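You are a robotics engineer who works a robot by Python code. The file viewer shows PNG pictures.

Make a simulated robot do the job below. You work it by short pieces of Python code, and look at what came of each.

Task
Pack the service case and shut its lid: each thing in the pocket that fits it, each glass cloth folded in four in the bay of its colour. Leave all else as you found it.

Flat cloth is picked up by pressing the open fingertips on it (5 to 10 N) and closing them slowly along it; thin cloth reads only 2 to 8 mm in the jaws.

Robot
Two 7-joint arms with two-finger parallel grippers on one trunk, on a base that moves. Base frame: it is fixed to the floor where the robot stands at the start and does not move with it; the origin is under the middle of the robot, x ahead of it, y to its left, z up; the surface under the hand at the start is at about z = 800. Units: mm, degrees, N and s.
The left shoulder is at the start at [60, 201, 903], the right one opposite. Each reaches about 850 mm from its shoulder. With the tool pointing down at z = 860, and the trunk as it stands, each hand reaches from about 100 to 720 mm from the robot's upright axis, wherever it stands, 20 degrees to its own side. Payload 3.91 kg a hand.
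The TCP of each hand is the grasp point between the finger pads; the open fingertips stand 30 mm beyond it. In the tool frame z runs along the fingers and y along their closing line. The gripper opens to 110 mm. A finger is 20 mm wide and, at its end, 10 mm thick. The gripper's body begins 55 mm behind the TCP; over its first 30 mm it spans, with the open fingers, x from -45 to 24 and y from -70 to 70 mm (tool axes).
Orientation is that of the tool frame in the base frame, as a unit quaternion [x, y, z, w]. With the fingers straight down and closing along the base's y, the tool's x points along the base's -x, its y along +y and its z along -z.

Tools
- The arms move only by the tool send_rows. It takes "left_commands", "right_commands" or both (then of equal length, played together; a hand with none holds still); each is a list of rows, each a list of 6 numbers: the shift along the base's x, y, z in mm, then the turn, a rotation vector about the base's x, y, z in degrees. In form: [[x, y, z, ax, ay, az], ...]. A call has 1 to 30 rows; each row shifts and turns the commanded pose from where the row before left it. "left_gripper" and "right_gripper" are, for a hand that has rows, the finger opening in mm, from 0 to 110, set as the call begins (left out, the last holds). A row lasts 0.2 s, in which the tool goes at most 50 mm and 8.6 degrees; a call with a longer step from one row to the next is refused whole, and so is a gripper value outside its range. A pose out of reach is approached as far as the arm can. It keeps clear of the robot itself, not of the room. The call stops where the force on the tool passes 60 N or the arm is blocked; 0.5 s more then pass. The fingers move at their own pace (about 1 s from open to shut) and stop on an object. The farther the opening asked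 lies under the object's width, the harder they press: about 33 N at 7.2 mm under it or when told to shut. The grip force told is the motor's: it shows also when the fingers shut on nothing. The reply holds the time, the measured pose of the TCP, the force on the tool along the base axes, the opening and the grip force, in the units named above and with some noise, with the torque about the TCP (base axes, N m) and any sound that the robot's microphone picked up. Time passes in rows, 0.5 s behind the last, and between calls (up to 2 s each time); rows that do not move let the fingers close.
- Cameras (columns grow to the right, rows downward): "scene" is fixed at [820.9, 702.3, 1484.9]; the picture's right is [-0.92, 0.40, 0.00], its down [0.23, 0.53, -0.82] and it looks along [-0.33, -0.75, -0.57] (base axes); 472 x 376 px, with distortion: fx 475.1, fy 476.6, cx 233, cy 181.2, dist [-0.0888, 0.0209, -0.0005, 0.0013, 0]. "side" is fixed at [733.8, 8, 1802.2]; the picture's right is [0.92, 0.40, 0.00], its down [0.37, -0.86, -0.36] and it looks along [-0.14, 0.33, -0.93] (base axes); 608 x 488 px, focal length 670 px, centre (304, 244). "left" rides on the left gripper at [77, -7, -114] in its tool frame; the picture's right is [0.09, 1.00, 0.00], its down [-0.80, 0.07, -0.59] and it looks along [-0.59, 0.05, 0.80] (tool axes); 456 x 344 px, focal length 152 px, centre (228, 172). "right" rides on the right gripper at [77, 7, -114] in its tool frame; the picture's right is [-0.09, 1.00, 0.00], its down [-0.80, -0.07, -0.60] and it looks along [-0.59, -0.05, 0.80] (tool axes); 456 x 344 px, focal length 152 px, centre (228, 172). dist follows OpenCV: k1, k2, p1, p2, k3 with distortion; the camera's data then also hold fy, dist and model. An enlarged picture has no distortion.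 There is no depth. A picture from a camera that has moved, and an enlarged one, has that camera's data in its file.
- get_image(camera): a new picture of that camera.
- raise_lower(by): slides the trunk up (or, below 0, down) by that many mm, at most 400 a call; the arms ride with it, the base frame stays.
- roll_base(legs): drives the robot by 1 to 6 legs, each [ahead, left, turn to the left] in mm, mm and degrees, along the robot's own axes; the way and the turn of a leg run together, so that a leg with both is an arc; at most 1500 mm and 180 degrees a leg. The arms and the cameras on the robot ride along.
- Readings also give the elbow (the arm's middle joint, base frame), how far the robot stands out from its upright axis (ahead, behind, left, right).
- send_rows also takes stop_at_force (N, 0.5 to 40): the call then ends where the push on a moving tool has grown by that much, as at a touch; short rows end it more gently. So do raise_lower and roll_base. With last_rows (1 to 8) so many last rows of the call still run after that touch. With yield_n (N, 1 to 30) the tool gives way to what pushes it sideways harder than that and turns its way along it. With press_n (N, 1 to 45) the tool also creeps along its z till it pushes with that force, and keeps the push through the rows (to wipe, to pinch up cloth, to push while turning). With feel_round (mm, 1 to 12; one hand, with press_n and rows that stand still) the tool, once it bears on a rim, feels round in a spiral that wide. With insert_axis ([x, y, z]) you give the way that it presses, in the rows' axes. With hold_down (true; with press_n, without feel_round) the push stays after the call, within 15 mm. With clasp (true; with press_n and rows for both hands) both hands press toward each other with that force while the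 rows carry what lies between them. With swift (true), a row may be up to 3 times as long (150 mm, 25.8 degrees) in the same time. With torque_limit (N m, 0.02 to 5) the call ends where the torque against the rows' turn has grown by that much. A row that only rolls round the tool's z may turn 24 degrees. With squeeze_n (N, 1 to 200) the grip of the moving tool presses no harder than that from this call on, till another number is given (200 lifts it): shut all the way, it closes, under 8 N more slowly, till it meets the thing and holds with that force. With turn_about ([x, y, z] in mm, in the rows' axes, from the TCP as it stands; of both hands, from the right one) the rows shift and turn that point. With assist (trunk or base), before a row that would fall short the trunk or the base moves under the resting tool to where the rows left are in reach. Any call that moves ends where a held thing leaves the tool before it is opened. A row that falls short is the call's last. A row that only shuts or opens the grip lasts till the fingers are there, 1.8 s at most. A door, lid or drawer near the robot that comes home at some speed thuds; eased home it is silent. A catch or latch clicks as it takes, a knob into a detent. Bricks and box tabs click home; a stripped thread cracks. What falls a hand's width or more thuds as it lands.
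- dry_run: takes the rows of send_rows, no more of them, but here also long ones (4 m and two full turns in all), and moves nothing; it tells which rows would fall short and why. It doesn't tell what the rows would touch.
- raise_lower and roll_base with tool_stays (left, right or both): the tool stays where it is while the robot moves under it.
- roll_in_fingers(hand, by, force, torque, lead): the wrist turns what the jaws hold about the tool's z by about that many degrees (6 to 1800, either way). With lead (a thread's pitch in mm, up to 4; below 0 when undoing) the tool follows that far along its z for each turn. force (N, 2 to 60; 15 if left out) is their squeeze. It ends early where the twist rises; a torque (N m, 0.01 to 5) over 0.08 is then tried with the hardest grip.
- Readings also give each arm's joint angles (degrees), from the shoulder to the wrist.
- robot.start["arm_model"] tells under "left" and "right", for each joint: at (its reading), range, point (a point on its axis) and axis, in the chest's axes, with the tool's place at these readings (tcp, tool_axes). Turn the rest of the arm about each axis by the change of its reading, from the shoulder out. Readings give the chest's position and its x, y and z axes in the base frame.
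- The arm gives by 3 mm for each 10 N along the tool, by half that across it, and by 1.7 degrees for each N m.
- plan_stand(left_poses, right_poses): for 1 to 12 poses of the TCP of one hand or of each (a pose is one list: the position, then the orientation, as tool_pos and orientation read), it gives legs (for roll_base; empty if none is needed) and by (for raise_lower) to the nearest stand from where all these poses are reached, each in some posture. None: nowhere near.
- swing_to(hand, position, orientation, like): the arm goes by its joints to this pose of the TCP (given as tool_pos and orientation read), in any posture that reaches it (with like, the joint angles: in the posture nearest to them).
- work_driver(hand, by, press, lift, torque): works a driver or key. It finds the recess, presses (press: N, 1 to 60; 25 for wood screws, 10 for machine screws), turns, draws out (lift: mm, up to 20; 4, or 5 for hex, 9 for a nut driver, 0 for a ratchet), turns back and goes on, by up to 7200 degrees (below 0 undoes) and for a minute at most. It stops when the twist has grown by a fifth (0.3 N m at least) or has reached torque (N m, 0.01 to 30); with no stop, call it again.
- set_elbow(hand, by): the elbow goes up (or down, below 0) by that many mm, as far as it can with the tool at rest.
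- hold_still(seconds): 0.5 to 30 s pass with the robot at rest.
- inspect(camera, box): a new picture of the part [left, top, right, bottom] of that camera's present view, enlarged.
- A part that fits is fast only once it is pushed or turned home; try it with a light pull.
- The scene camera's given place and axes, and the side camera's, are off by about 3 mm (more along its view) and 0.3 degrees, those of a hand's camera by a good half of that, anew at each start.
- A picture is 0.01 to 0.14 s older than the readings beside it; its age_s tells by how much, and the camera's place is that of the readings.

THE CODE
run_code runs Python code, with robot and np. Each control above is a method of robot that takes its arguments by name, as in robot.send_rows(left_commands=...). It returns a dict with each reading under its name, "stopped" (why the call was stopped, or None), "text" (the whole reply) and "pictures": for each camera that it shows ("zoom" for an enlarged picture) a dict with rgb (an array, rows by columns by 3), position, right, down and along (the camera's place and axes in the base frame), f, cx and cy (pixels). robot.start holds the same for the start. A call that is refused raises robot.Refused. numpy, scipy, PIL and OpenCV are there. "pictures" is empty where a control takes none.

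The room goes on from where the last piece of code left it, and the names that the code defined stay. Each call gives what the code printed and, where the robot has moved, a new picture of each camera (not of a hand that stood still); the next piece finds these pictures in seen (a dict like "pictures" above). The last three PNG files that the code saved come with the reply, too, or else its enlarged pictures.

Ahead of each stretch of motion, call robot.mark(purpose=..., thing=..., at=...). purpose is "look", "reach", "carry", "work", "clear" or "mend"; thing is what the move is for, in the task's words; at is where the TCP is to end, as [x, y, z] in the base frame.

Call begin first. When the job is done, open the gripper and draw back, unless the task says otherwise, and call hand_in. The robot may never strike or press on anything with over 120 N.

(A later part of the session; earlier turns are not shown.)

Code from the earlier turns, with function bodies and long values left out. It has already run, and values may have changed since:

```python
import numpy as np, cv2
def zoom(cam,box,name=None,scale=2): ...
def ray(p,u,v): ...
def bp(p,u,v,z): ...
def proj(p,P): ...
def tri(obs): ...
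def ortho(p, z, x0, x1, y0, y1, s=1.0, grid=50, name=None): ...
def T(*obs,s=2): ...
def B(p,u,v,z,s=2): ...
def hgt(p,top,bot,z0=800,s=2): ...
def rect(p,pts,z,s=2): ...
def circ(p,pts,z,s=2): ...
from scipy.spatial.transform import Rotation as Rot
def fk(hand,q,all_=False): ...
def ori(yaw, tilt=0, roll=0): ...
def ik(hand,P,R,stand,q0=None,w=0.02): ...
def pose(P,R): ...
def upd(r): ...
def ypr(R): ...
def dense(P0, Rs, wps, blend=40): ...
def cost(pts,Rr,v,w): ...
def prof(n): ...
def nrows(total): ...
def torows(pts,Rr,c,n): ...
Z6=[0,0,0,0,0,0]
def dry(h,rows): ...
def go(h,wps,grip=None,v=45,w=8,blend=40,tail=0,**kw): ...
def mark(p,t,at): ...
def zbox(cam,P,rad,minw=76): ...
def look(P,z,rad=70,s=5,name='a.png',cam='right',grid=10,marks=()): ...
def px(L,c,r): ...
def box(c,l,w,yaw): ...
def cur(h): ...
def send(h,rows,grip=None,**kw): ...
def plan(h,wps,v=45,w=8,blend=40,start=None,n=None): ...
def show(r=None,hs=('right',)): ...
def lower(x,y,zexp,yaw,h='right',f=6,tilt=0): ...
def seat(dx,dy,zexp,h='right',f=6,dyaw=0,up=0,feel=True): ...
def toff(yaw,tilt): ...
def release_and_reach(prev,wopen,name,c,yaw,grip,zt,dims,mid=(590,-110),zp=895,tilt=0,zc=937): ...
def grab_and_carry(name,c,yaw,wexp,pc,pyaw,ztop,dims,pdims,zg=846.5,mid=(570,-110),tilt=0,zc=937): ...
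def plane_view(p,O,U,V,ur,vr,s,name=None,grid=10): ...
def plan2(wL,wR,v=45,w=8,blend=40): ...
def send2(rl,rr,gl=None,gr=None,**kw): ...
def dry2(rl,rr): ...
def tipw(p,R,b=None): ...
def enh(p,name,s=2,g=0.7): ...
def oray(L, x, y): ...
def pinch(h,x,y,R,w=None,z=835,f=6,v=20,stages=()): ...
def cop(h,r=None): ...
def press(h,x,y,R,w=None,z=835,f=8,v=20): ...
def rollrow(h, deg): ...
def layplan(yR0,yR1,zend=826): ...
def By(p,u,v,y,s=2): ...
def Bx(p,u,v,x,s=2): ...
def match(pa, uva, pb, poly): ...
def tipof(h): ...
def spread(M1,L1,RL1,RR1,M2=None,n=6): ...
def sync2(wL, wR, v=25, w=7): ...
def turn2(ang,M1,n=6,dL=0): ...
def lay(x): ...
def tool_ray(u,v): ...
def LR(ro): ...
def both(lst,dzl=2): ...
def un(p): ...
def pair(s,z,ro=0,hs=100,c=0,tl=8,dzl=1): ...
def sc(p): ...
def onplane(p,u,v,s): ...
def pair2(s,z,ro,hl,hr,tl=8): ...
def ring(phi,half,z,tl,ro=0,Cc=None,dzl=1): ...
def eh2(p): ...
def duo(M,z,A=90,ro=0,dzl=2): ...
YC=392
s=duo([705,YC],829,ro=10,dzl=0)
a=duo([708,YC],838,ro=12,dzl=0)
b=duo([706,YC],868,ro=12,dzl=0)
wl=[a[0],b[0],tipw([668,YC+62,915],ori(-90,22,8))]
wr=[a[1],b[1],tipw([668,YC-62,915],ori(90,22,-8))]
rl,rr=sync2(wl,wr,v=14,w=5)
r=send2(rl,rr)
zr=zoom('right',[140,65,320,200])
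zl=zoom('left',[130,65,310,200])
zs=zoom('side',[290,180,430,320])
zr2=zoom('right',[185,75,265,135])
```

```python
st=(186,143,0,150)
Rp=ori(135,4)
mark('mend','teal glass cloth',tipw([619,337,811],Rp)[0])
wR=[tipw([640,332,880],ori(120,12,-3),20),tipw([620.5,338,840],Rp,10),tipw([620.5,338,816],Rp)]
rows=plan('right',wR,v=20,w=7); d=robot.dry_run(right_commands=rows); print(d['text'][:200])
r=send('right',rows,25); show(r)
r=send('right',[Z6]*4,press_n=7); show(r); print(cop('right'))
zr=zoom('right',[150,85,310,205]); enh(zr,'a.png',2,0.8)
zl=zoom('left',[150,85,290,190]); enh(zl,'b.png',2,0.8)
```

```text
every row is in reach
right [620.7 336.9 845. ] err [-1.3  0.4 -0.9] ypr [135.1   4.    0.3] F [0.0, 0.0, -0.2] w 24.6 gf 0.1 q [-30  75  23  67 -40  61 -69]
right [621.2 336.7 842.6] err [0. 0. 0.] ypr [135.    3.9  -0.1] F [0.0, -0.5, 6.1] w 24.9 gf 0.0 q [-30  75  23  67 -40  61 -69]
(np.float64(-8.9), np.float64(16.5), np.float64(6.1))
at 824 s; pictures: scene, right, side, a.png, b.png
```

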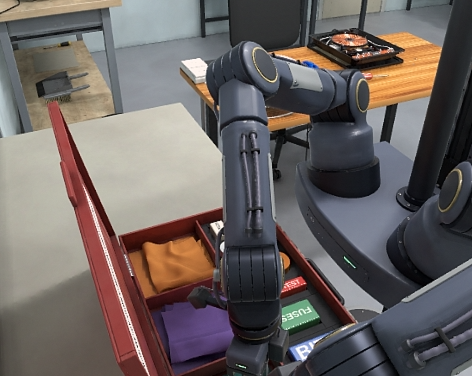

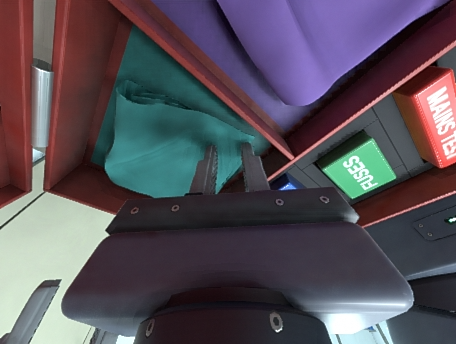

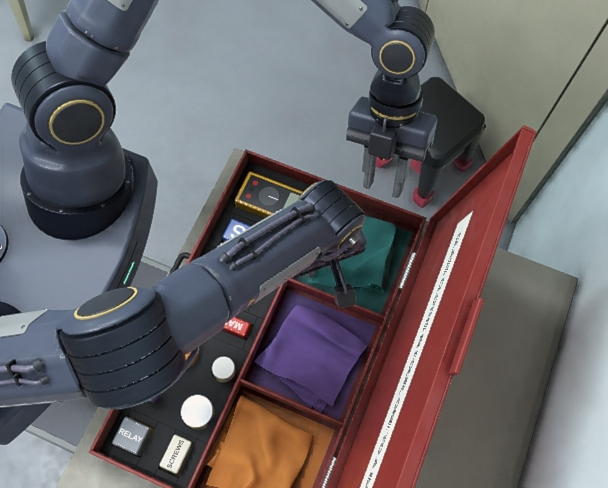

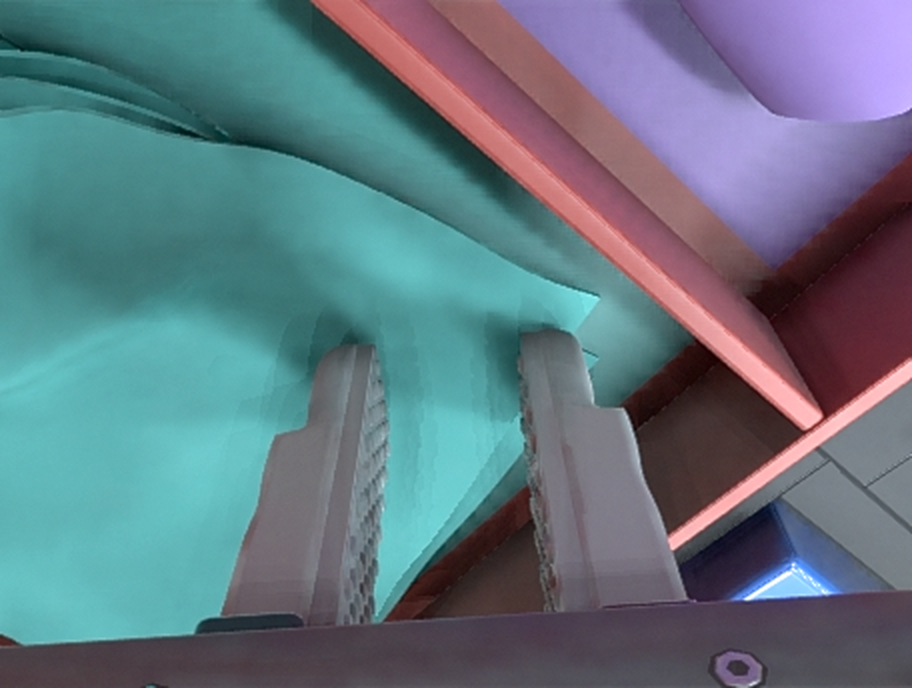

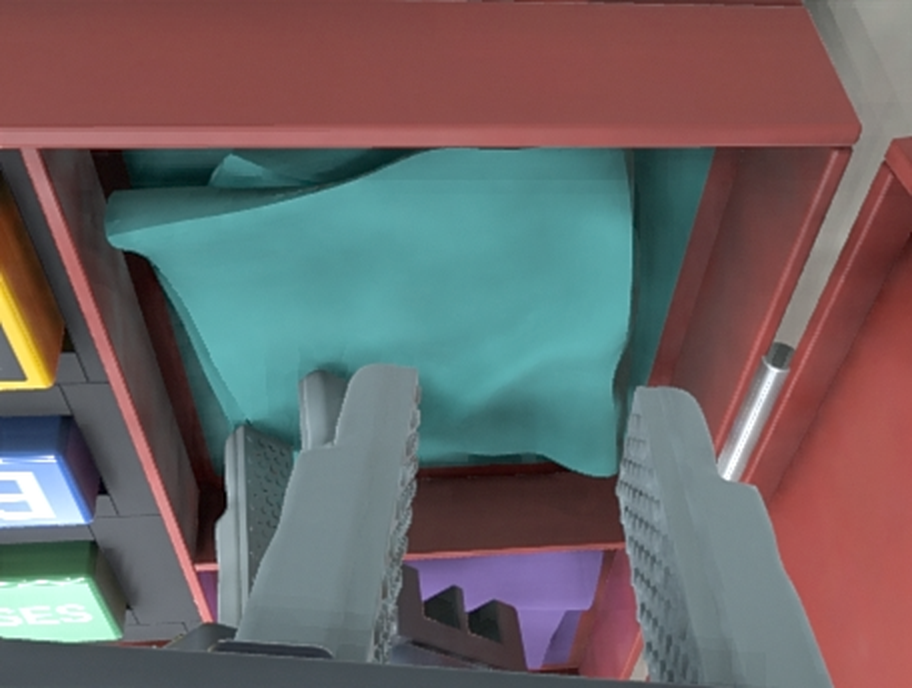

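```python
r=send('right',[rollrow('right',1.2)]+[Z6]*2,press_n=7); print(cop('right'))
cy=cop('right')[1]
if abs(cy)>12:
    r=send('right',[rollrow('right',np.sign(cy)*1.0)]+[Z6]*2,press_n=7); print(cop('right'))
r=send('right',[Z6]*6,0,press_n=7); show(r)
zr=zoom('right',[150,85,310,205]); enh(zr,'a.png',2,0.8)
zl=zoom('left',[150,85,290,190]); enh(zl,'b.png',2,0.8)
```

```text
(np.float64(-21.8), np.float64(8.9), np.float64(7.0))
right [621.4 336.9 842.7] err [0. 0. 0.] ypr [134.9   3.8   1.1] F [0.0, -0.8, 7.8] w 1.3 gf 32.8 q [-31  76  23  65 -39  63 -69]
at 827 s; pictures: scene, right, side, a.png, b.png
```

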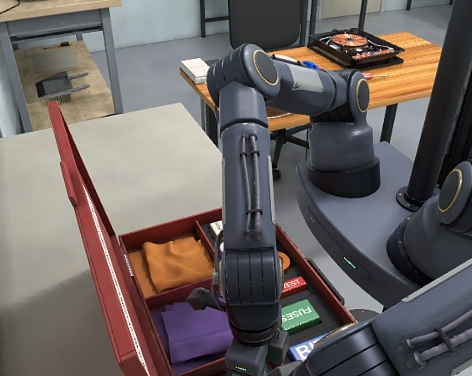

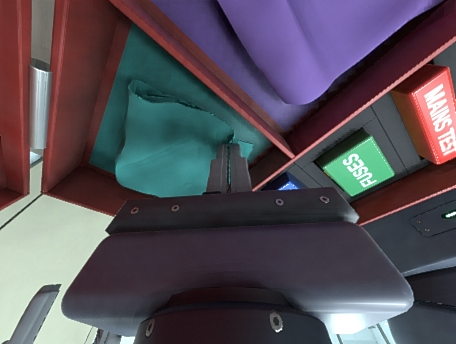

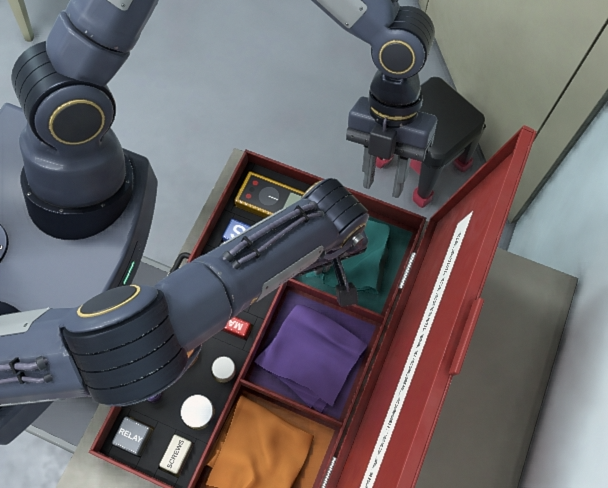

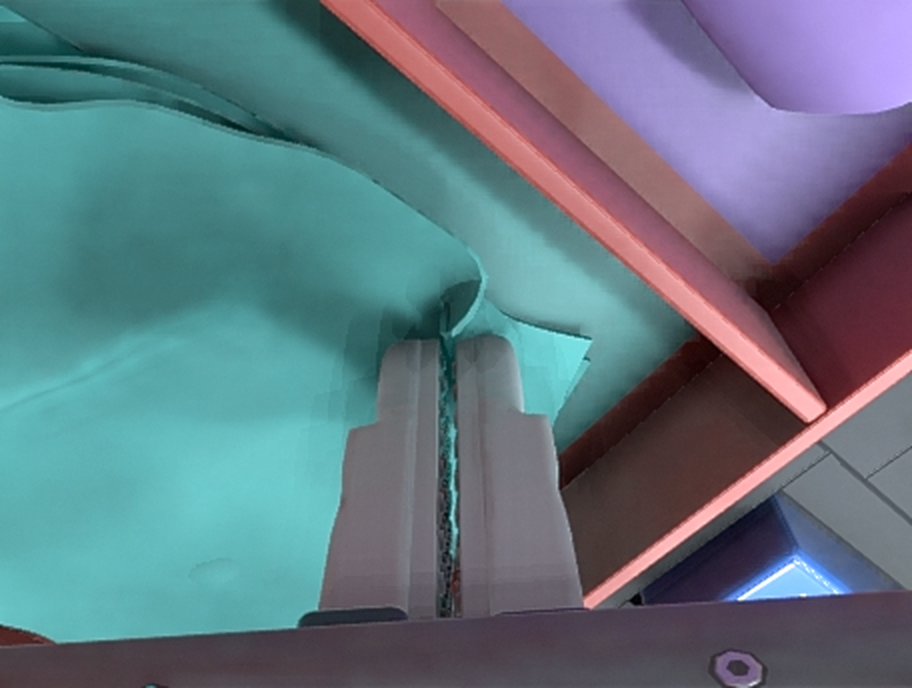

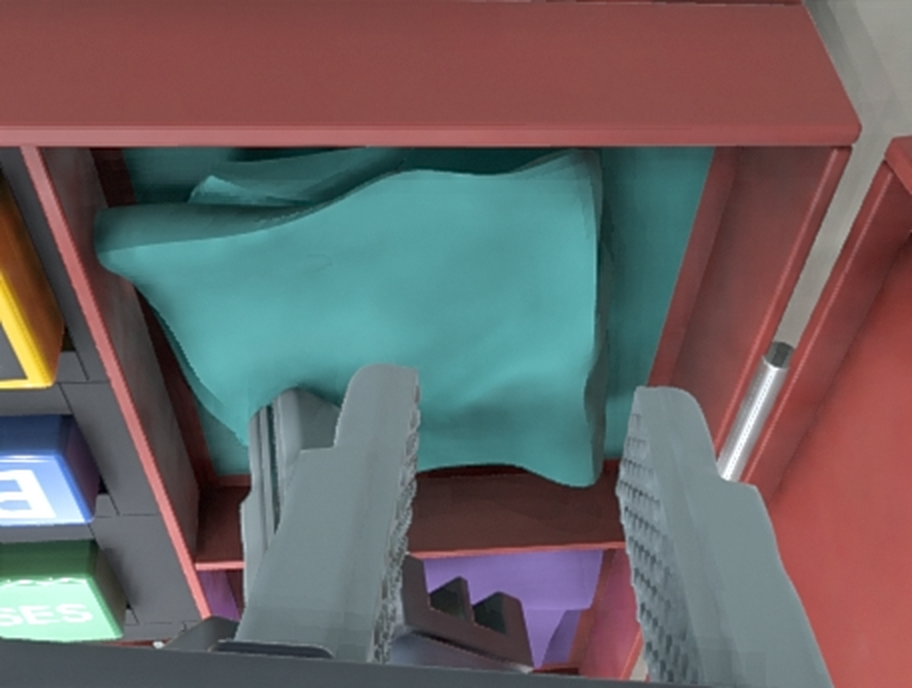

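```python
zr2=zoom('right',[115,70,235,150]); enh(zr2,'a.png',2,0.7)
zs=zoom('side',[290,180,430,320]); enh(zs,'c.png',2,0.7)
print('inner corners',B(zr,590,338,810),B(zr,588,358,809))
```

```text
inner corners [602.3 315.9 810. ] [598.9 319.4 809. ]
at 827 s; pictures: a.png, c.png
```

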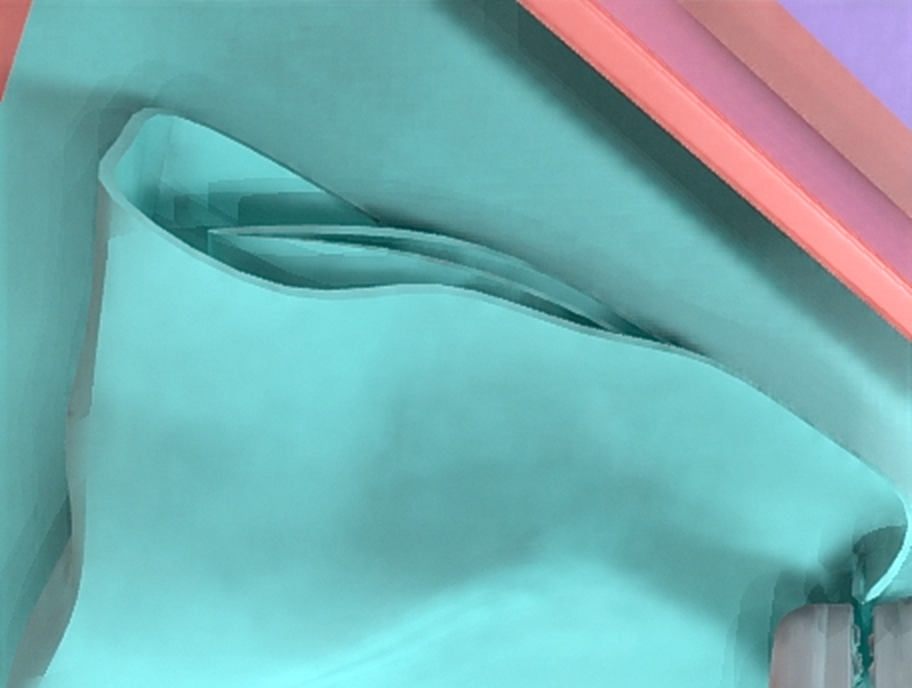

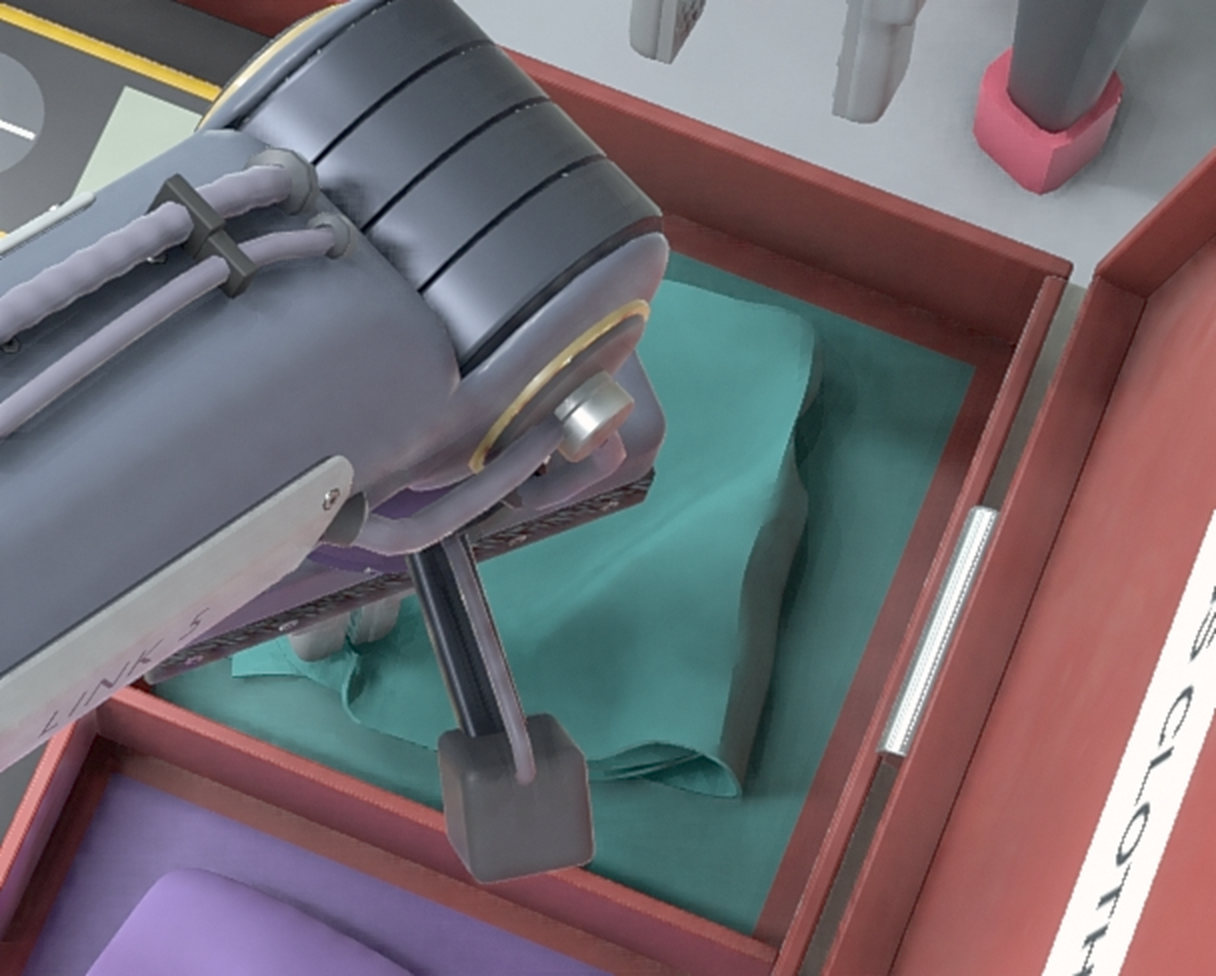

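```python
top_side=[(742,792),(730,772),(718,762),(700,748),(672,741),(640,745),(610,757),(590,760)]
pts=[]
for uv in ((150,110),(122,132),(102,165),(125,205),(200,258),(290,294),(430,288),(520,308)):
    m=match(zr2,uv,zs,[(715,795),(738,797)]+top_side); pts.append(m[1]); print(uv,m)
for uv in ((180,115),(280,163),(375,220)): print('floor',uv,B(zr2,*uv,809))
print('inner apex',match(zr2,(210,233),zs,[(700,757),(680,760),(650,765),(620,775)]))
for uv,z in (((680,348),815),((800,412),813),((900,490),814)): print(B(zr2,*uv,z))
```

```text
(150, 110) (np.float64(0.2), array([718.6, 335.8, 808.6]), array([738., 785.]))
(122, 132) (np.float64(0.3), array([716.1, 333.4, 822.2]), array([730., 772.]))
(102, 165) (np.float64(0.2), array([712. , 329.7, 837.8]), array([714., 758.]))
(125, 205) (np.float64(0.0), array([693.8, 303. , 893.9]), array([610., 757.]))
(200, 258) (np.float64(4.0), array([697.3, 318.2, 863.6]), array([641., 745.]))
(290, 294) (np.float64(13.6), array([695.5, 325.9, 842.9]), array([640., 745.]))
(430, 288) (np.float64(7.1), array([692.3, 354.5, 755.5]), array([640., 745.]))
(520, 308) (np.float64(14.9), array([683.3, 413.1, 583.1]), array([640., 745.]))
floor (180, 115) [715.9 334.  809. ]
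floor (280, 163) [706.1 331.7 809. ]
floor (375, 220) [695.7 330.5 809. ]
inner apex (np.float64(13.7), array([707.8, 336.6, 819.4]), array([700., 757.]))
[662.4 318.5 815. ]
[646.7 316.2 813. ]
[631.  315.7 814. ]
at 827 s; pictures: none, as the robot has not moved
```

```python
Rp=cur('right')[1]
r=send('right',[[0,0,4,0,0,0]]*2); 
rows=[Z6]*2+plan('right',[tipw([612,326,819],Rp,4),tipw([613,326,845],Rp,8),tipw([640,336,868],ori(105,3))],v=11,w=7)
r=send('right',rows,15); show(r)
zr=zoom('right',[140,70,320,205]); enh(zr,'a.png',2,0.8)
zl=zoom('left',[150,85,290,190]); enh(zl,'b.png',2,0.8)
```

```text
right [639.8 335.1 895.5] err [-0.7  0.6 -2.4] ypr [105.1   3.2   0.2] F [0.5, -0.6, -0.4] w 15.3 gf 0.0 q [-34  70  18  64 -33  64 -44]
at 831 s; pictures: scene, right, side, a.png, b.png
```

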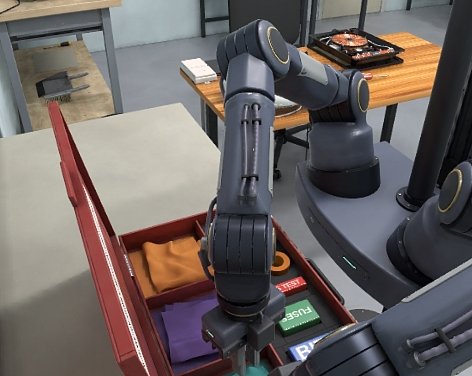

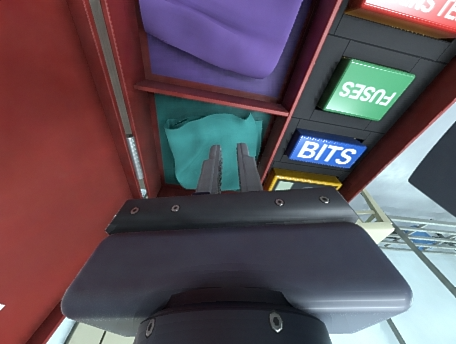

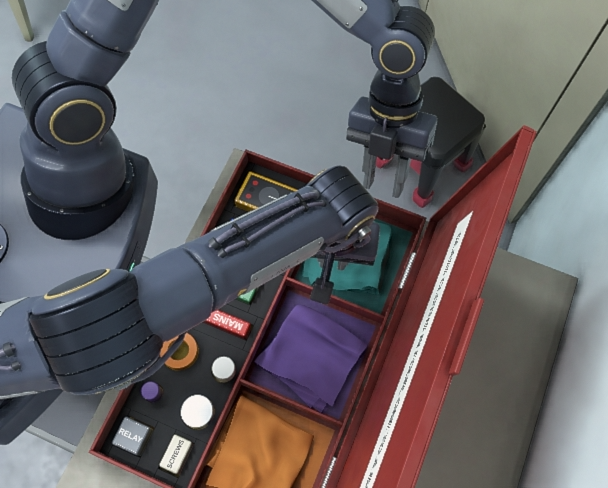

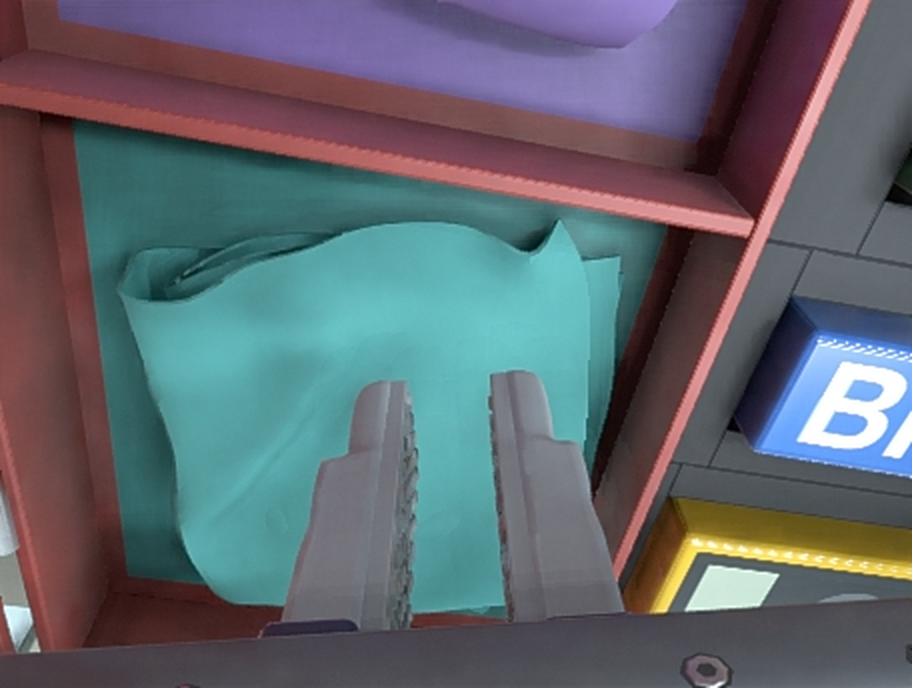

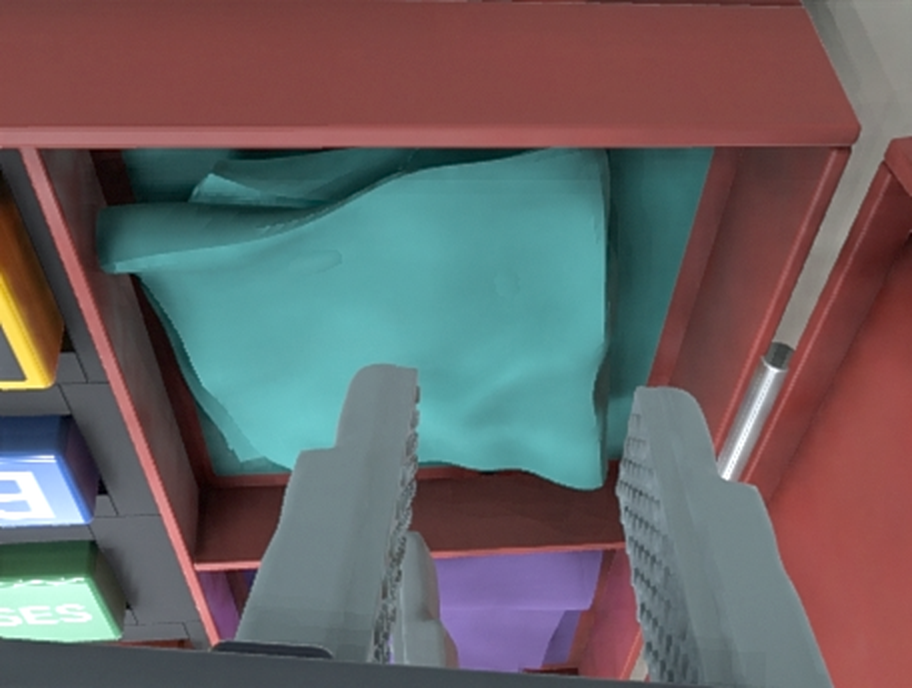

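```python
print('inner',B(zr,620,257,810),'top',[B(zr,557,218,z) for z in (815,822,830)])
print('fold low',B(zr,135,252,809),'bottom edge',B(zr,222,248,809),'roll top',B(zr,120,290,838),'inner apex',[B(zr,166,288,z) for z in (820,830)])
```

```text
inner [596.4 317.6 810. ] top [array([616.1, 309.4, 815. ]), array([617.5, 307.3, 822. ]), array([619.1, 304.9, 830. ])]
fold low [719.2 338.4 809. ] bottom edge [697.2 333.4 809. ] roll top [713.7 335.2 838. ] inner apex [array([708.7, 341.5, 820. ]), array([705.8, 336.7, 830. ])]
at 831 s; pictures: none, as the robot has not moved
```

```python
Rq=ori(101,1)
mark('mend','teal glass cloth',[657,338,842])
rows=plan('right',[tipw([657.5,338,862],Rq,6),tipw([657.5,338,818],Rq)],v=12,w=6)
r=send('right',[Z6]*2+rows,91); show(r)
r=send('right',[Z6]*4,press_n=7); show(r); print(cop('right'))
zr=zoom('right',[130,80,330,215]); enh(zr,'a.png',2,0.8)
zl=zoom('left',[150,85,290,190]); enh(zl,'b.png',2,0.8)
```

```text
right [657.1 337.  845.7] err [-0.5 -0.5 -2.3] ypr [101.1   1.3   0.1] F [0.0, 0.6, 0.8] w 90.2 gf 0.8 q [-34  77  15  59 -33  63 -42]
right [657.2 337.  842.3] err [0. 0. 0.] ypr [101.2   1.3  -0. ] F [-1.9, -0.9, 7.5] w 90.1 gf 0.1 q [-34  77  15  58 -34  62 -42]
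(np.float64(-17.9), np.float64(4.6), np.float64(7.5))
at 836 s; pictures: scene, right, side, a.png, b.png
```

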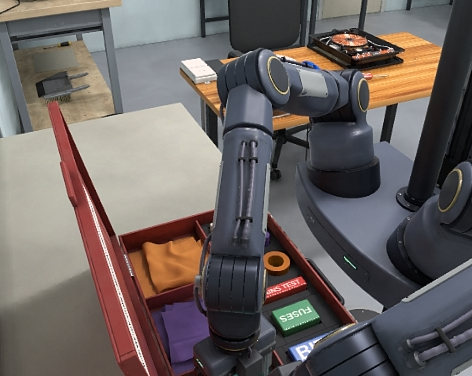

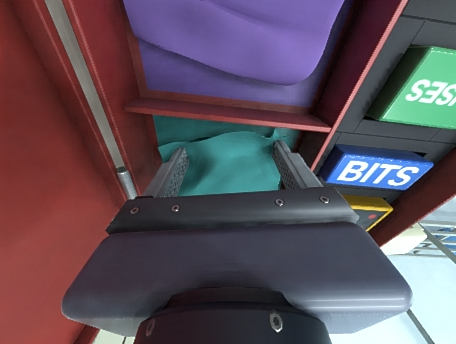

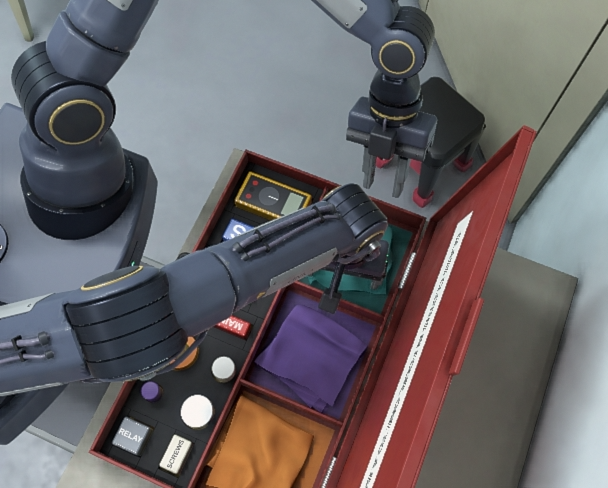

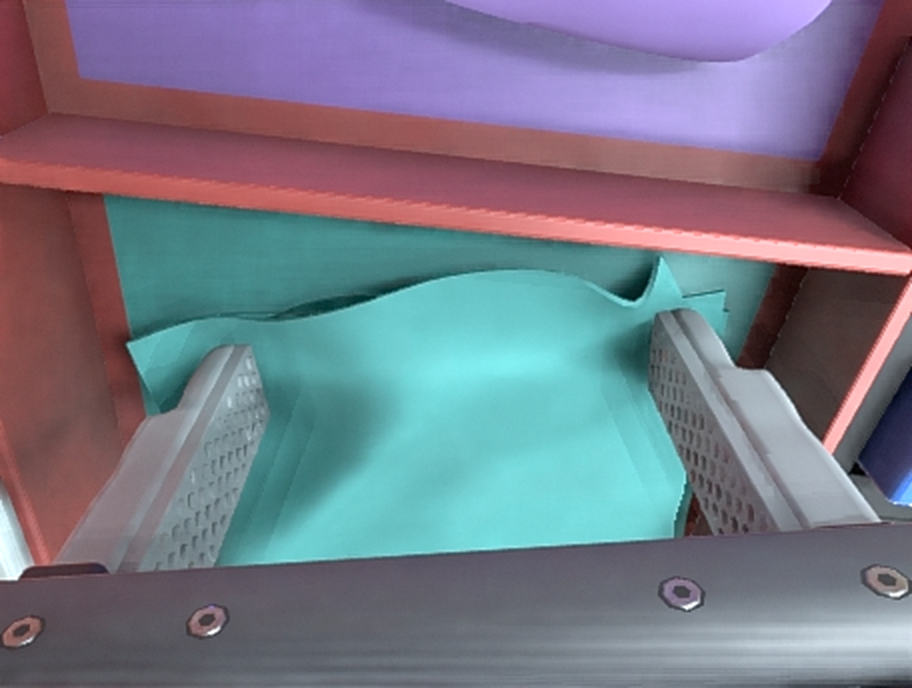

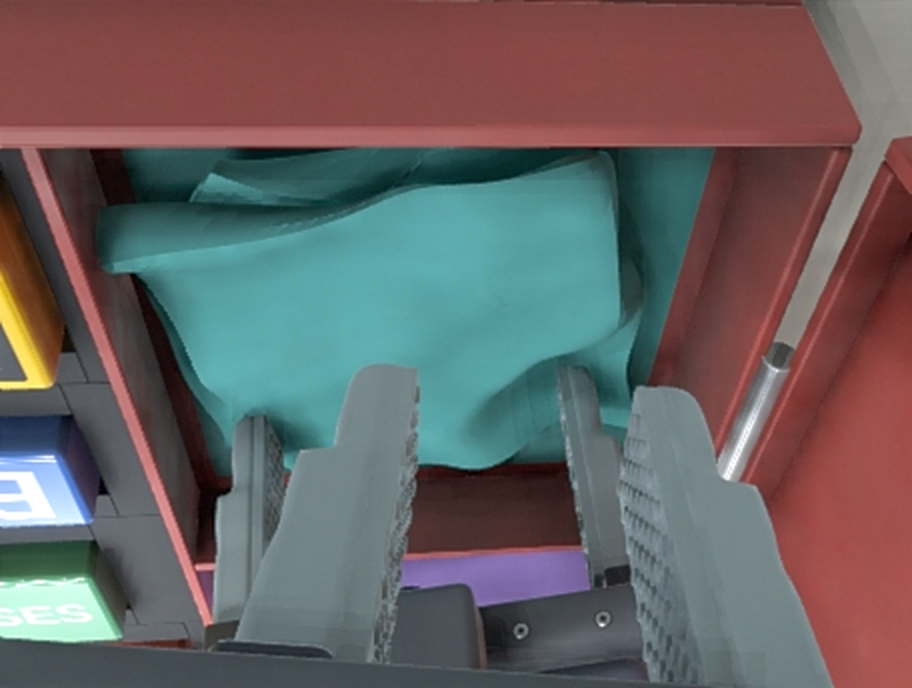

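```python
dq=np.array([np.cos(np.radians(191)),np.sin(np.radians(191)),0])
def shiftrow(d): return [float(d*dq[0]),float(d*dq[1]),0,0,0,0]
r=send('right',[shiftrow(2.5)]*2,80,press_n=7)
r=send('right',[shiftrow(2.5)]*2,70,press_n=7); show(r); print(cop('right'))
zr=zoom('right',[130,80,330,215]); enh(zr,'a.png',2,0.8)
zl=zoom('left',[150,85,290,190]); enh(zl,'b.png',2,0.8)
```

```text
right [647.9 334.7 842.7] err [0. 0. 0.] ypr [100.9   1.   -0.1] F [0.2, 0.3, 8.6] w 69.8 gf 1.2 q [-34  76  15  61 -34  61 -40]
(np.float64(-2.0), np.float64(4.4), np.float64(8.6))
at 838 s; pictures: scene, right, side, a.png, b.png
```

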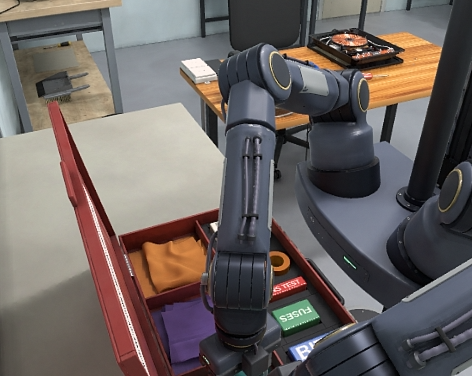

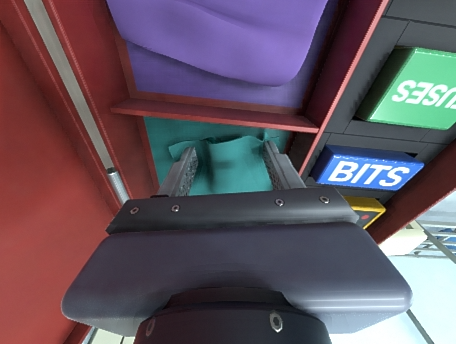

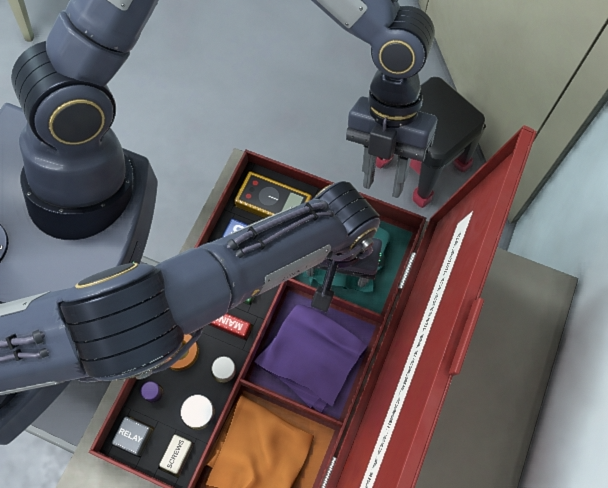

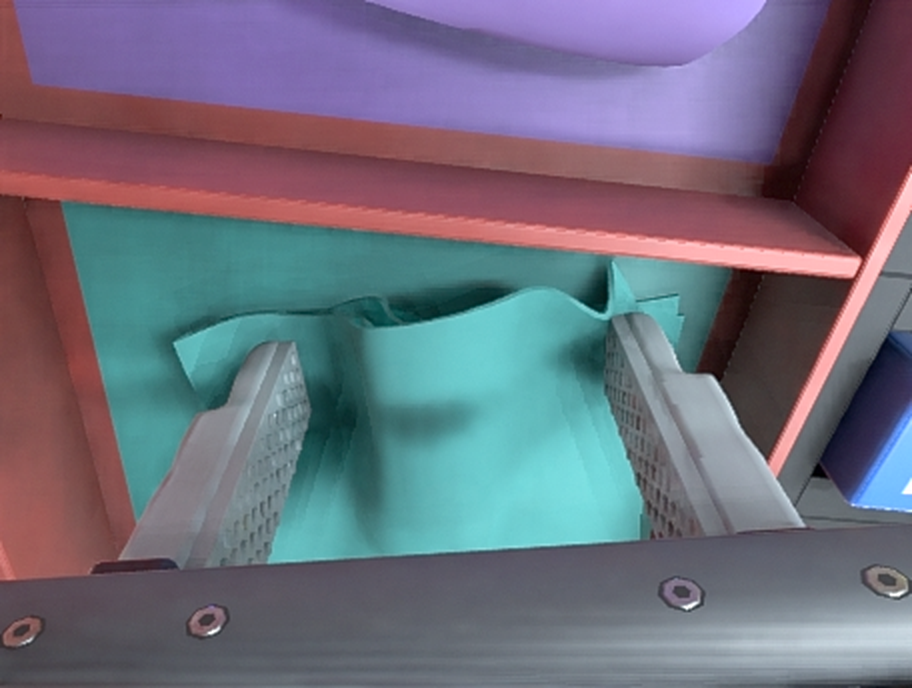

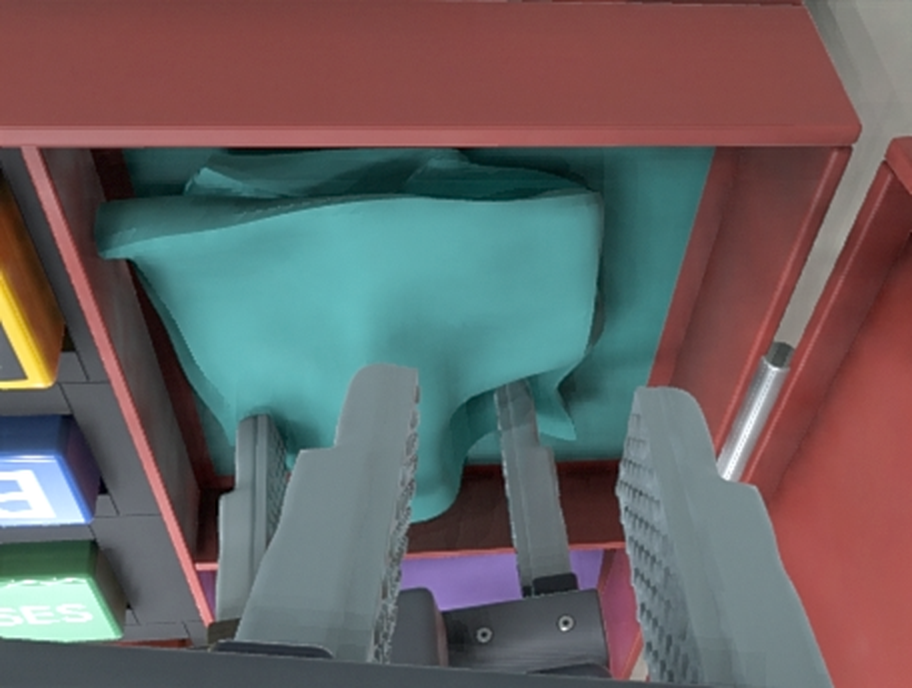

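```python
P,R=cur('right'); piv=P+30*R.apply([0,0,1])+dq*43
ax=np.cross(-dq,[0,0,1.]); print(np.cross(ax,-dq))
Q=Rot.from_rotvec(np.radians(13)*ax); print(Q.apply(-dq*80))
P1=piv+Q.apply(P-piv)
rows=plan('right',[(P1+[0,0,-0.5],Q*R)],v=6,w=4)
r=send('right',rows+[Z6]); show(r); print(cop('right'))
zr=zoom('right',[130,80,330,215]); enh(zr,'a.png',2,0.8)
zl=zoom('left',[150,85,290,190]); enh(zl,'b.png',2,0.8)
```

```text
[0. 0. 1.]
[76.51745139 14.87348585 17.99608435]
right [639.6 333.5 849.4] err [-0.6  0.4 -1.7] ypr [101.1   1.4 -12.7] F [1.6, 0.6, 6.7] w 69.3 gf 0.1 q [-40  69   8  75 -41  46 -28]
(np.float64(49.5), np.float64(1.0), np.float64(6.2))
at 839 s; pictures: scene, right, side, a.png, b.png
```

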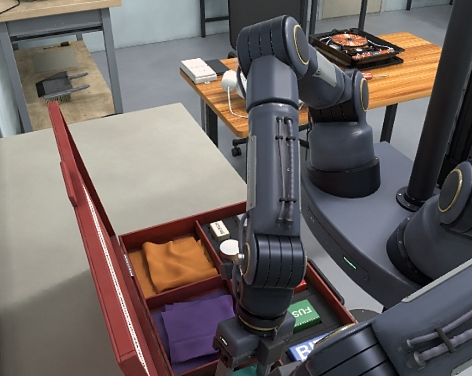

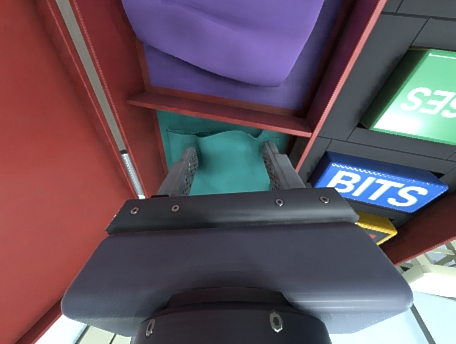

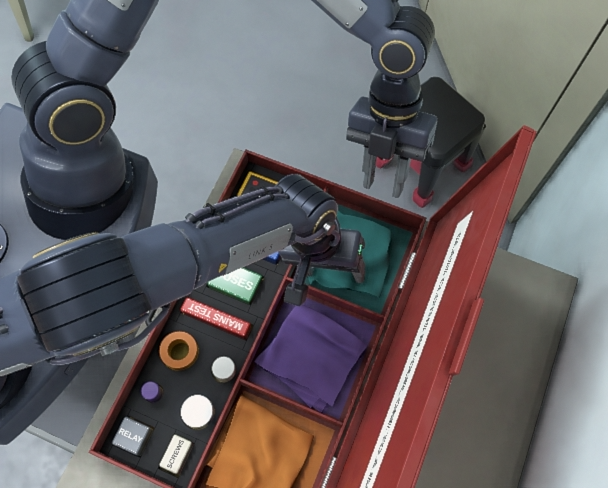

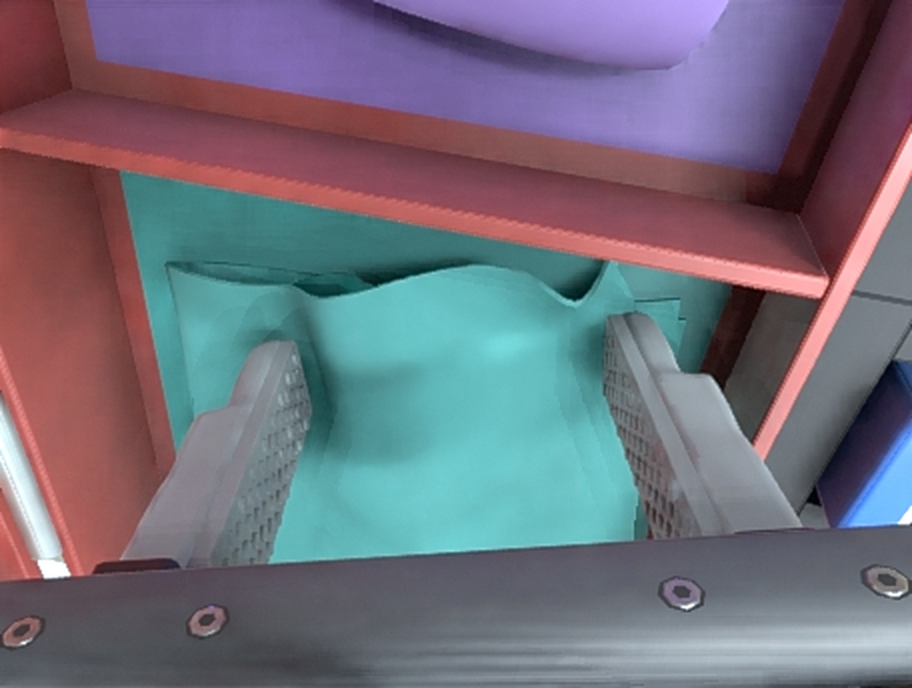

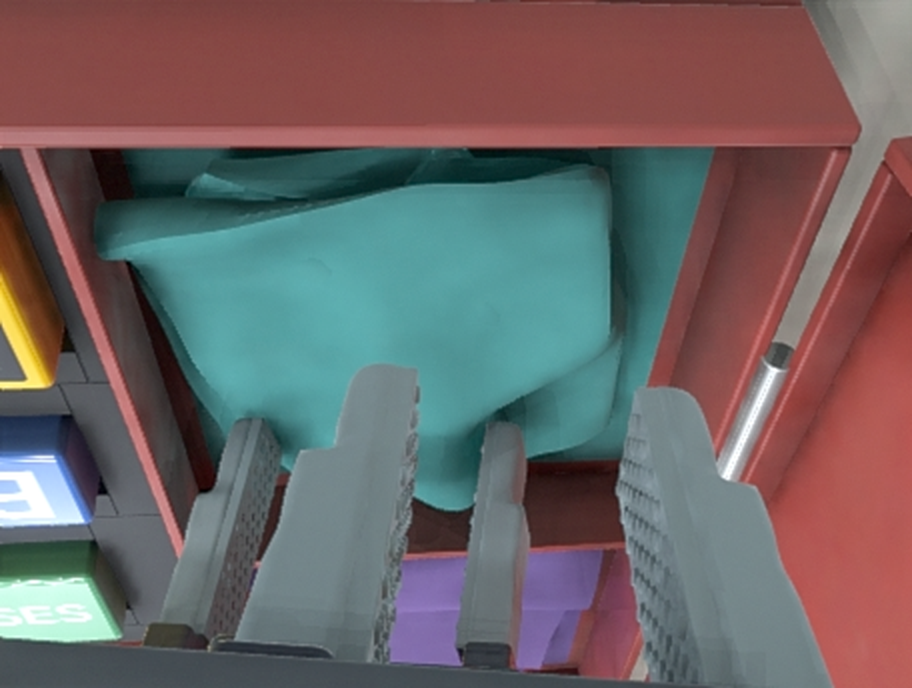

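```python
P,R=cur('right')
rows=plan('right',[(P+[1,0,25],R,8),tipw([650,300,900],ori(95,14,-3))],v=18,w=6)
r=send('right',rows,None); show(r)
zr=zoom('right',[140,85,320,205]); enh(zr,'a.png',2,0.8)
zl=zoom('left',[150,85,290,190]); enh(zl,'b.png',2,0.8)
zs=zoom('side',[290,180,430,320]); enh(zs,'c.png',2,0.7)
```

```text
right [648.3 293.1 926.6] err [-0.8  0.5 -2.4] ypr [95.6 14.4 -2.9] F [-0.1, 0.8, 0.0] w 69.7 gf 0.0 q [-26  58  20  79 -29  50 -40]
at 841 s; pictures: scene, right, side, a.png, b.png, c.png
```

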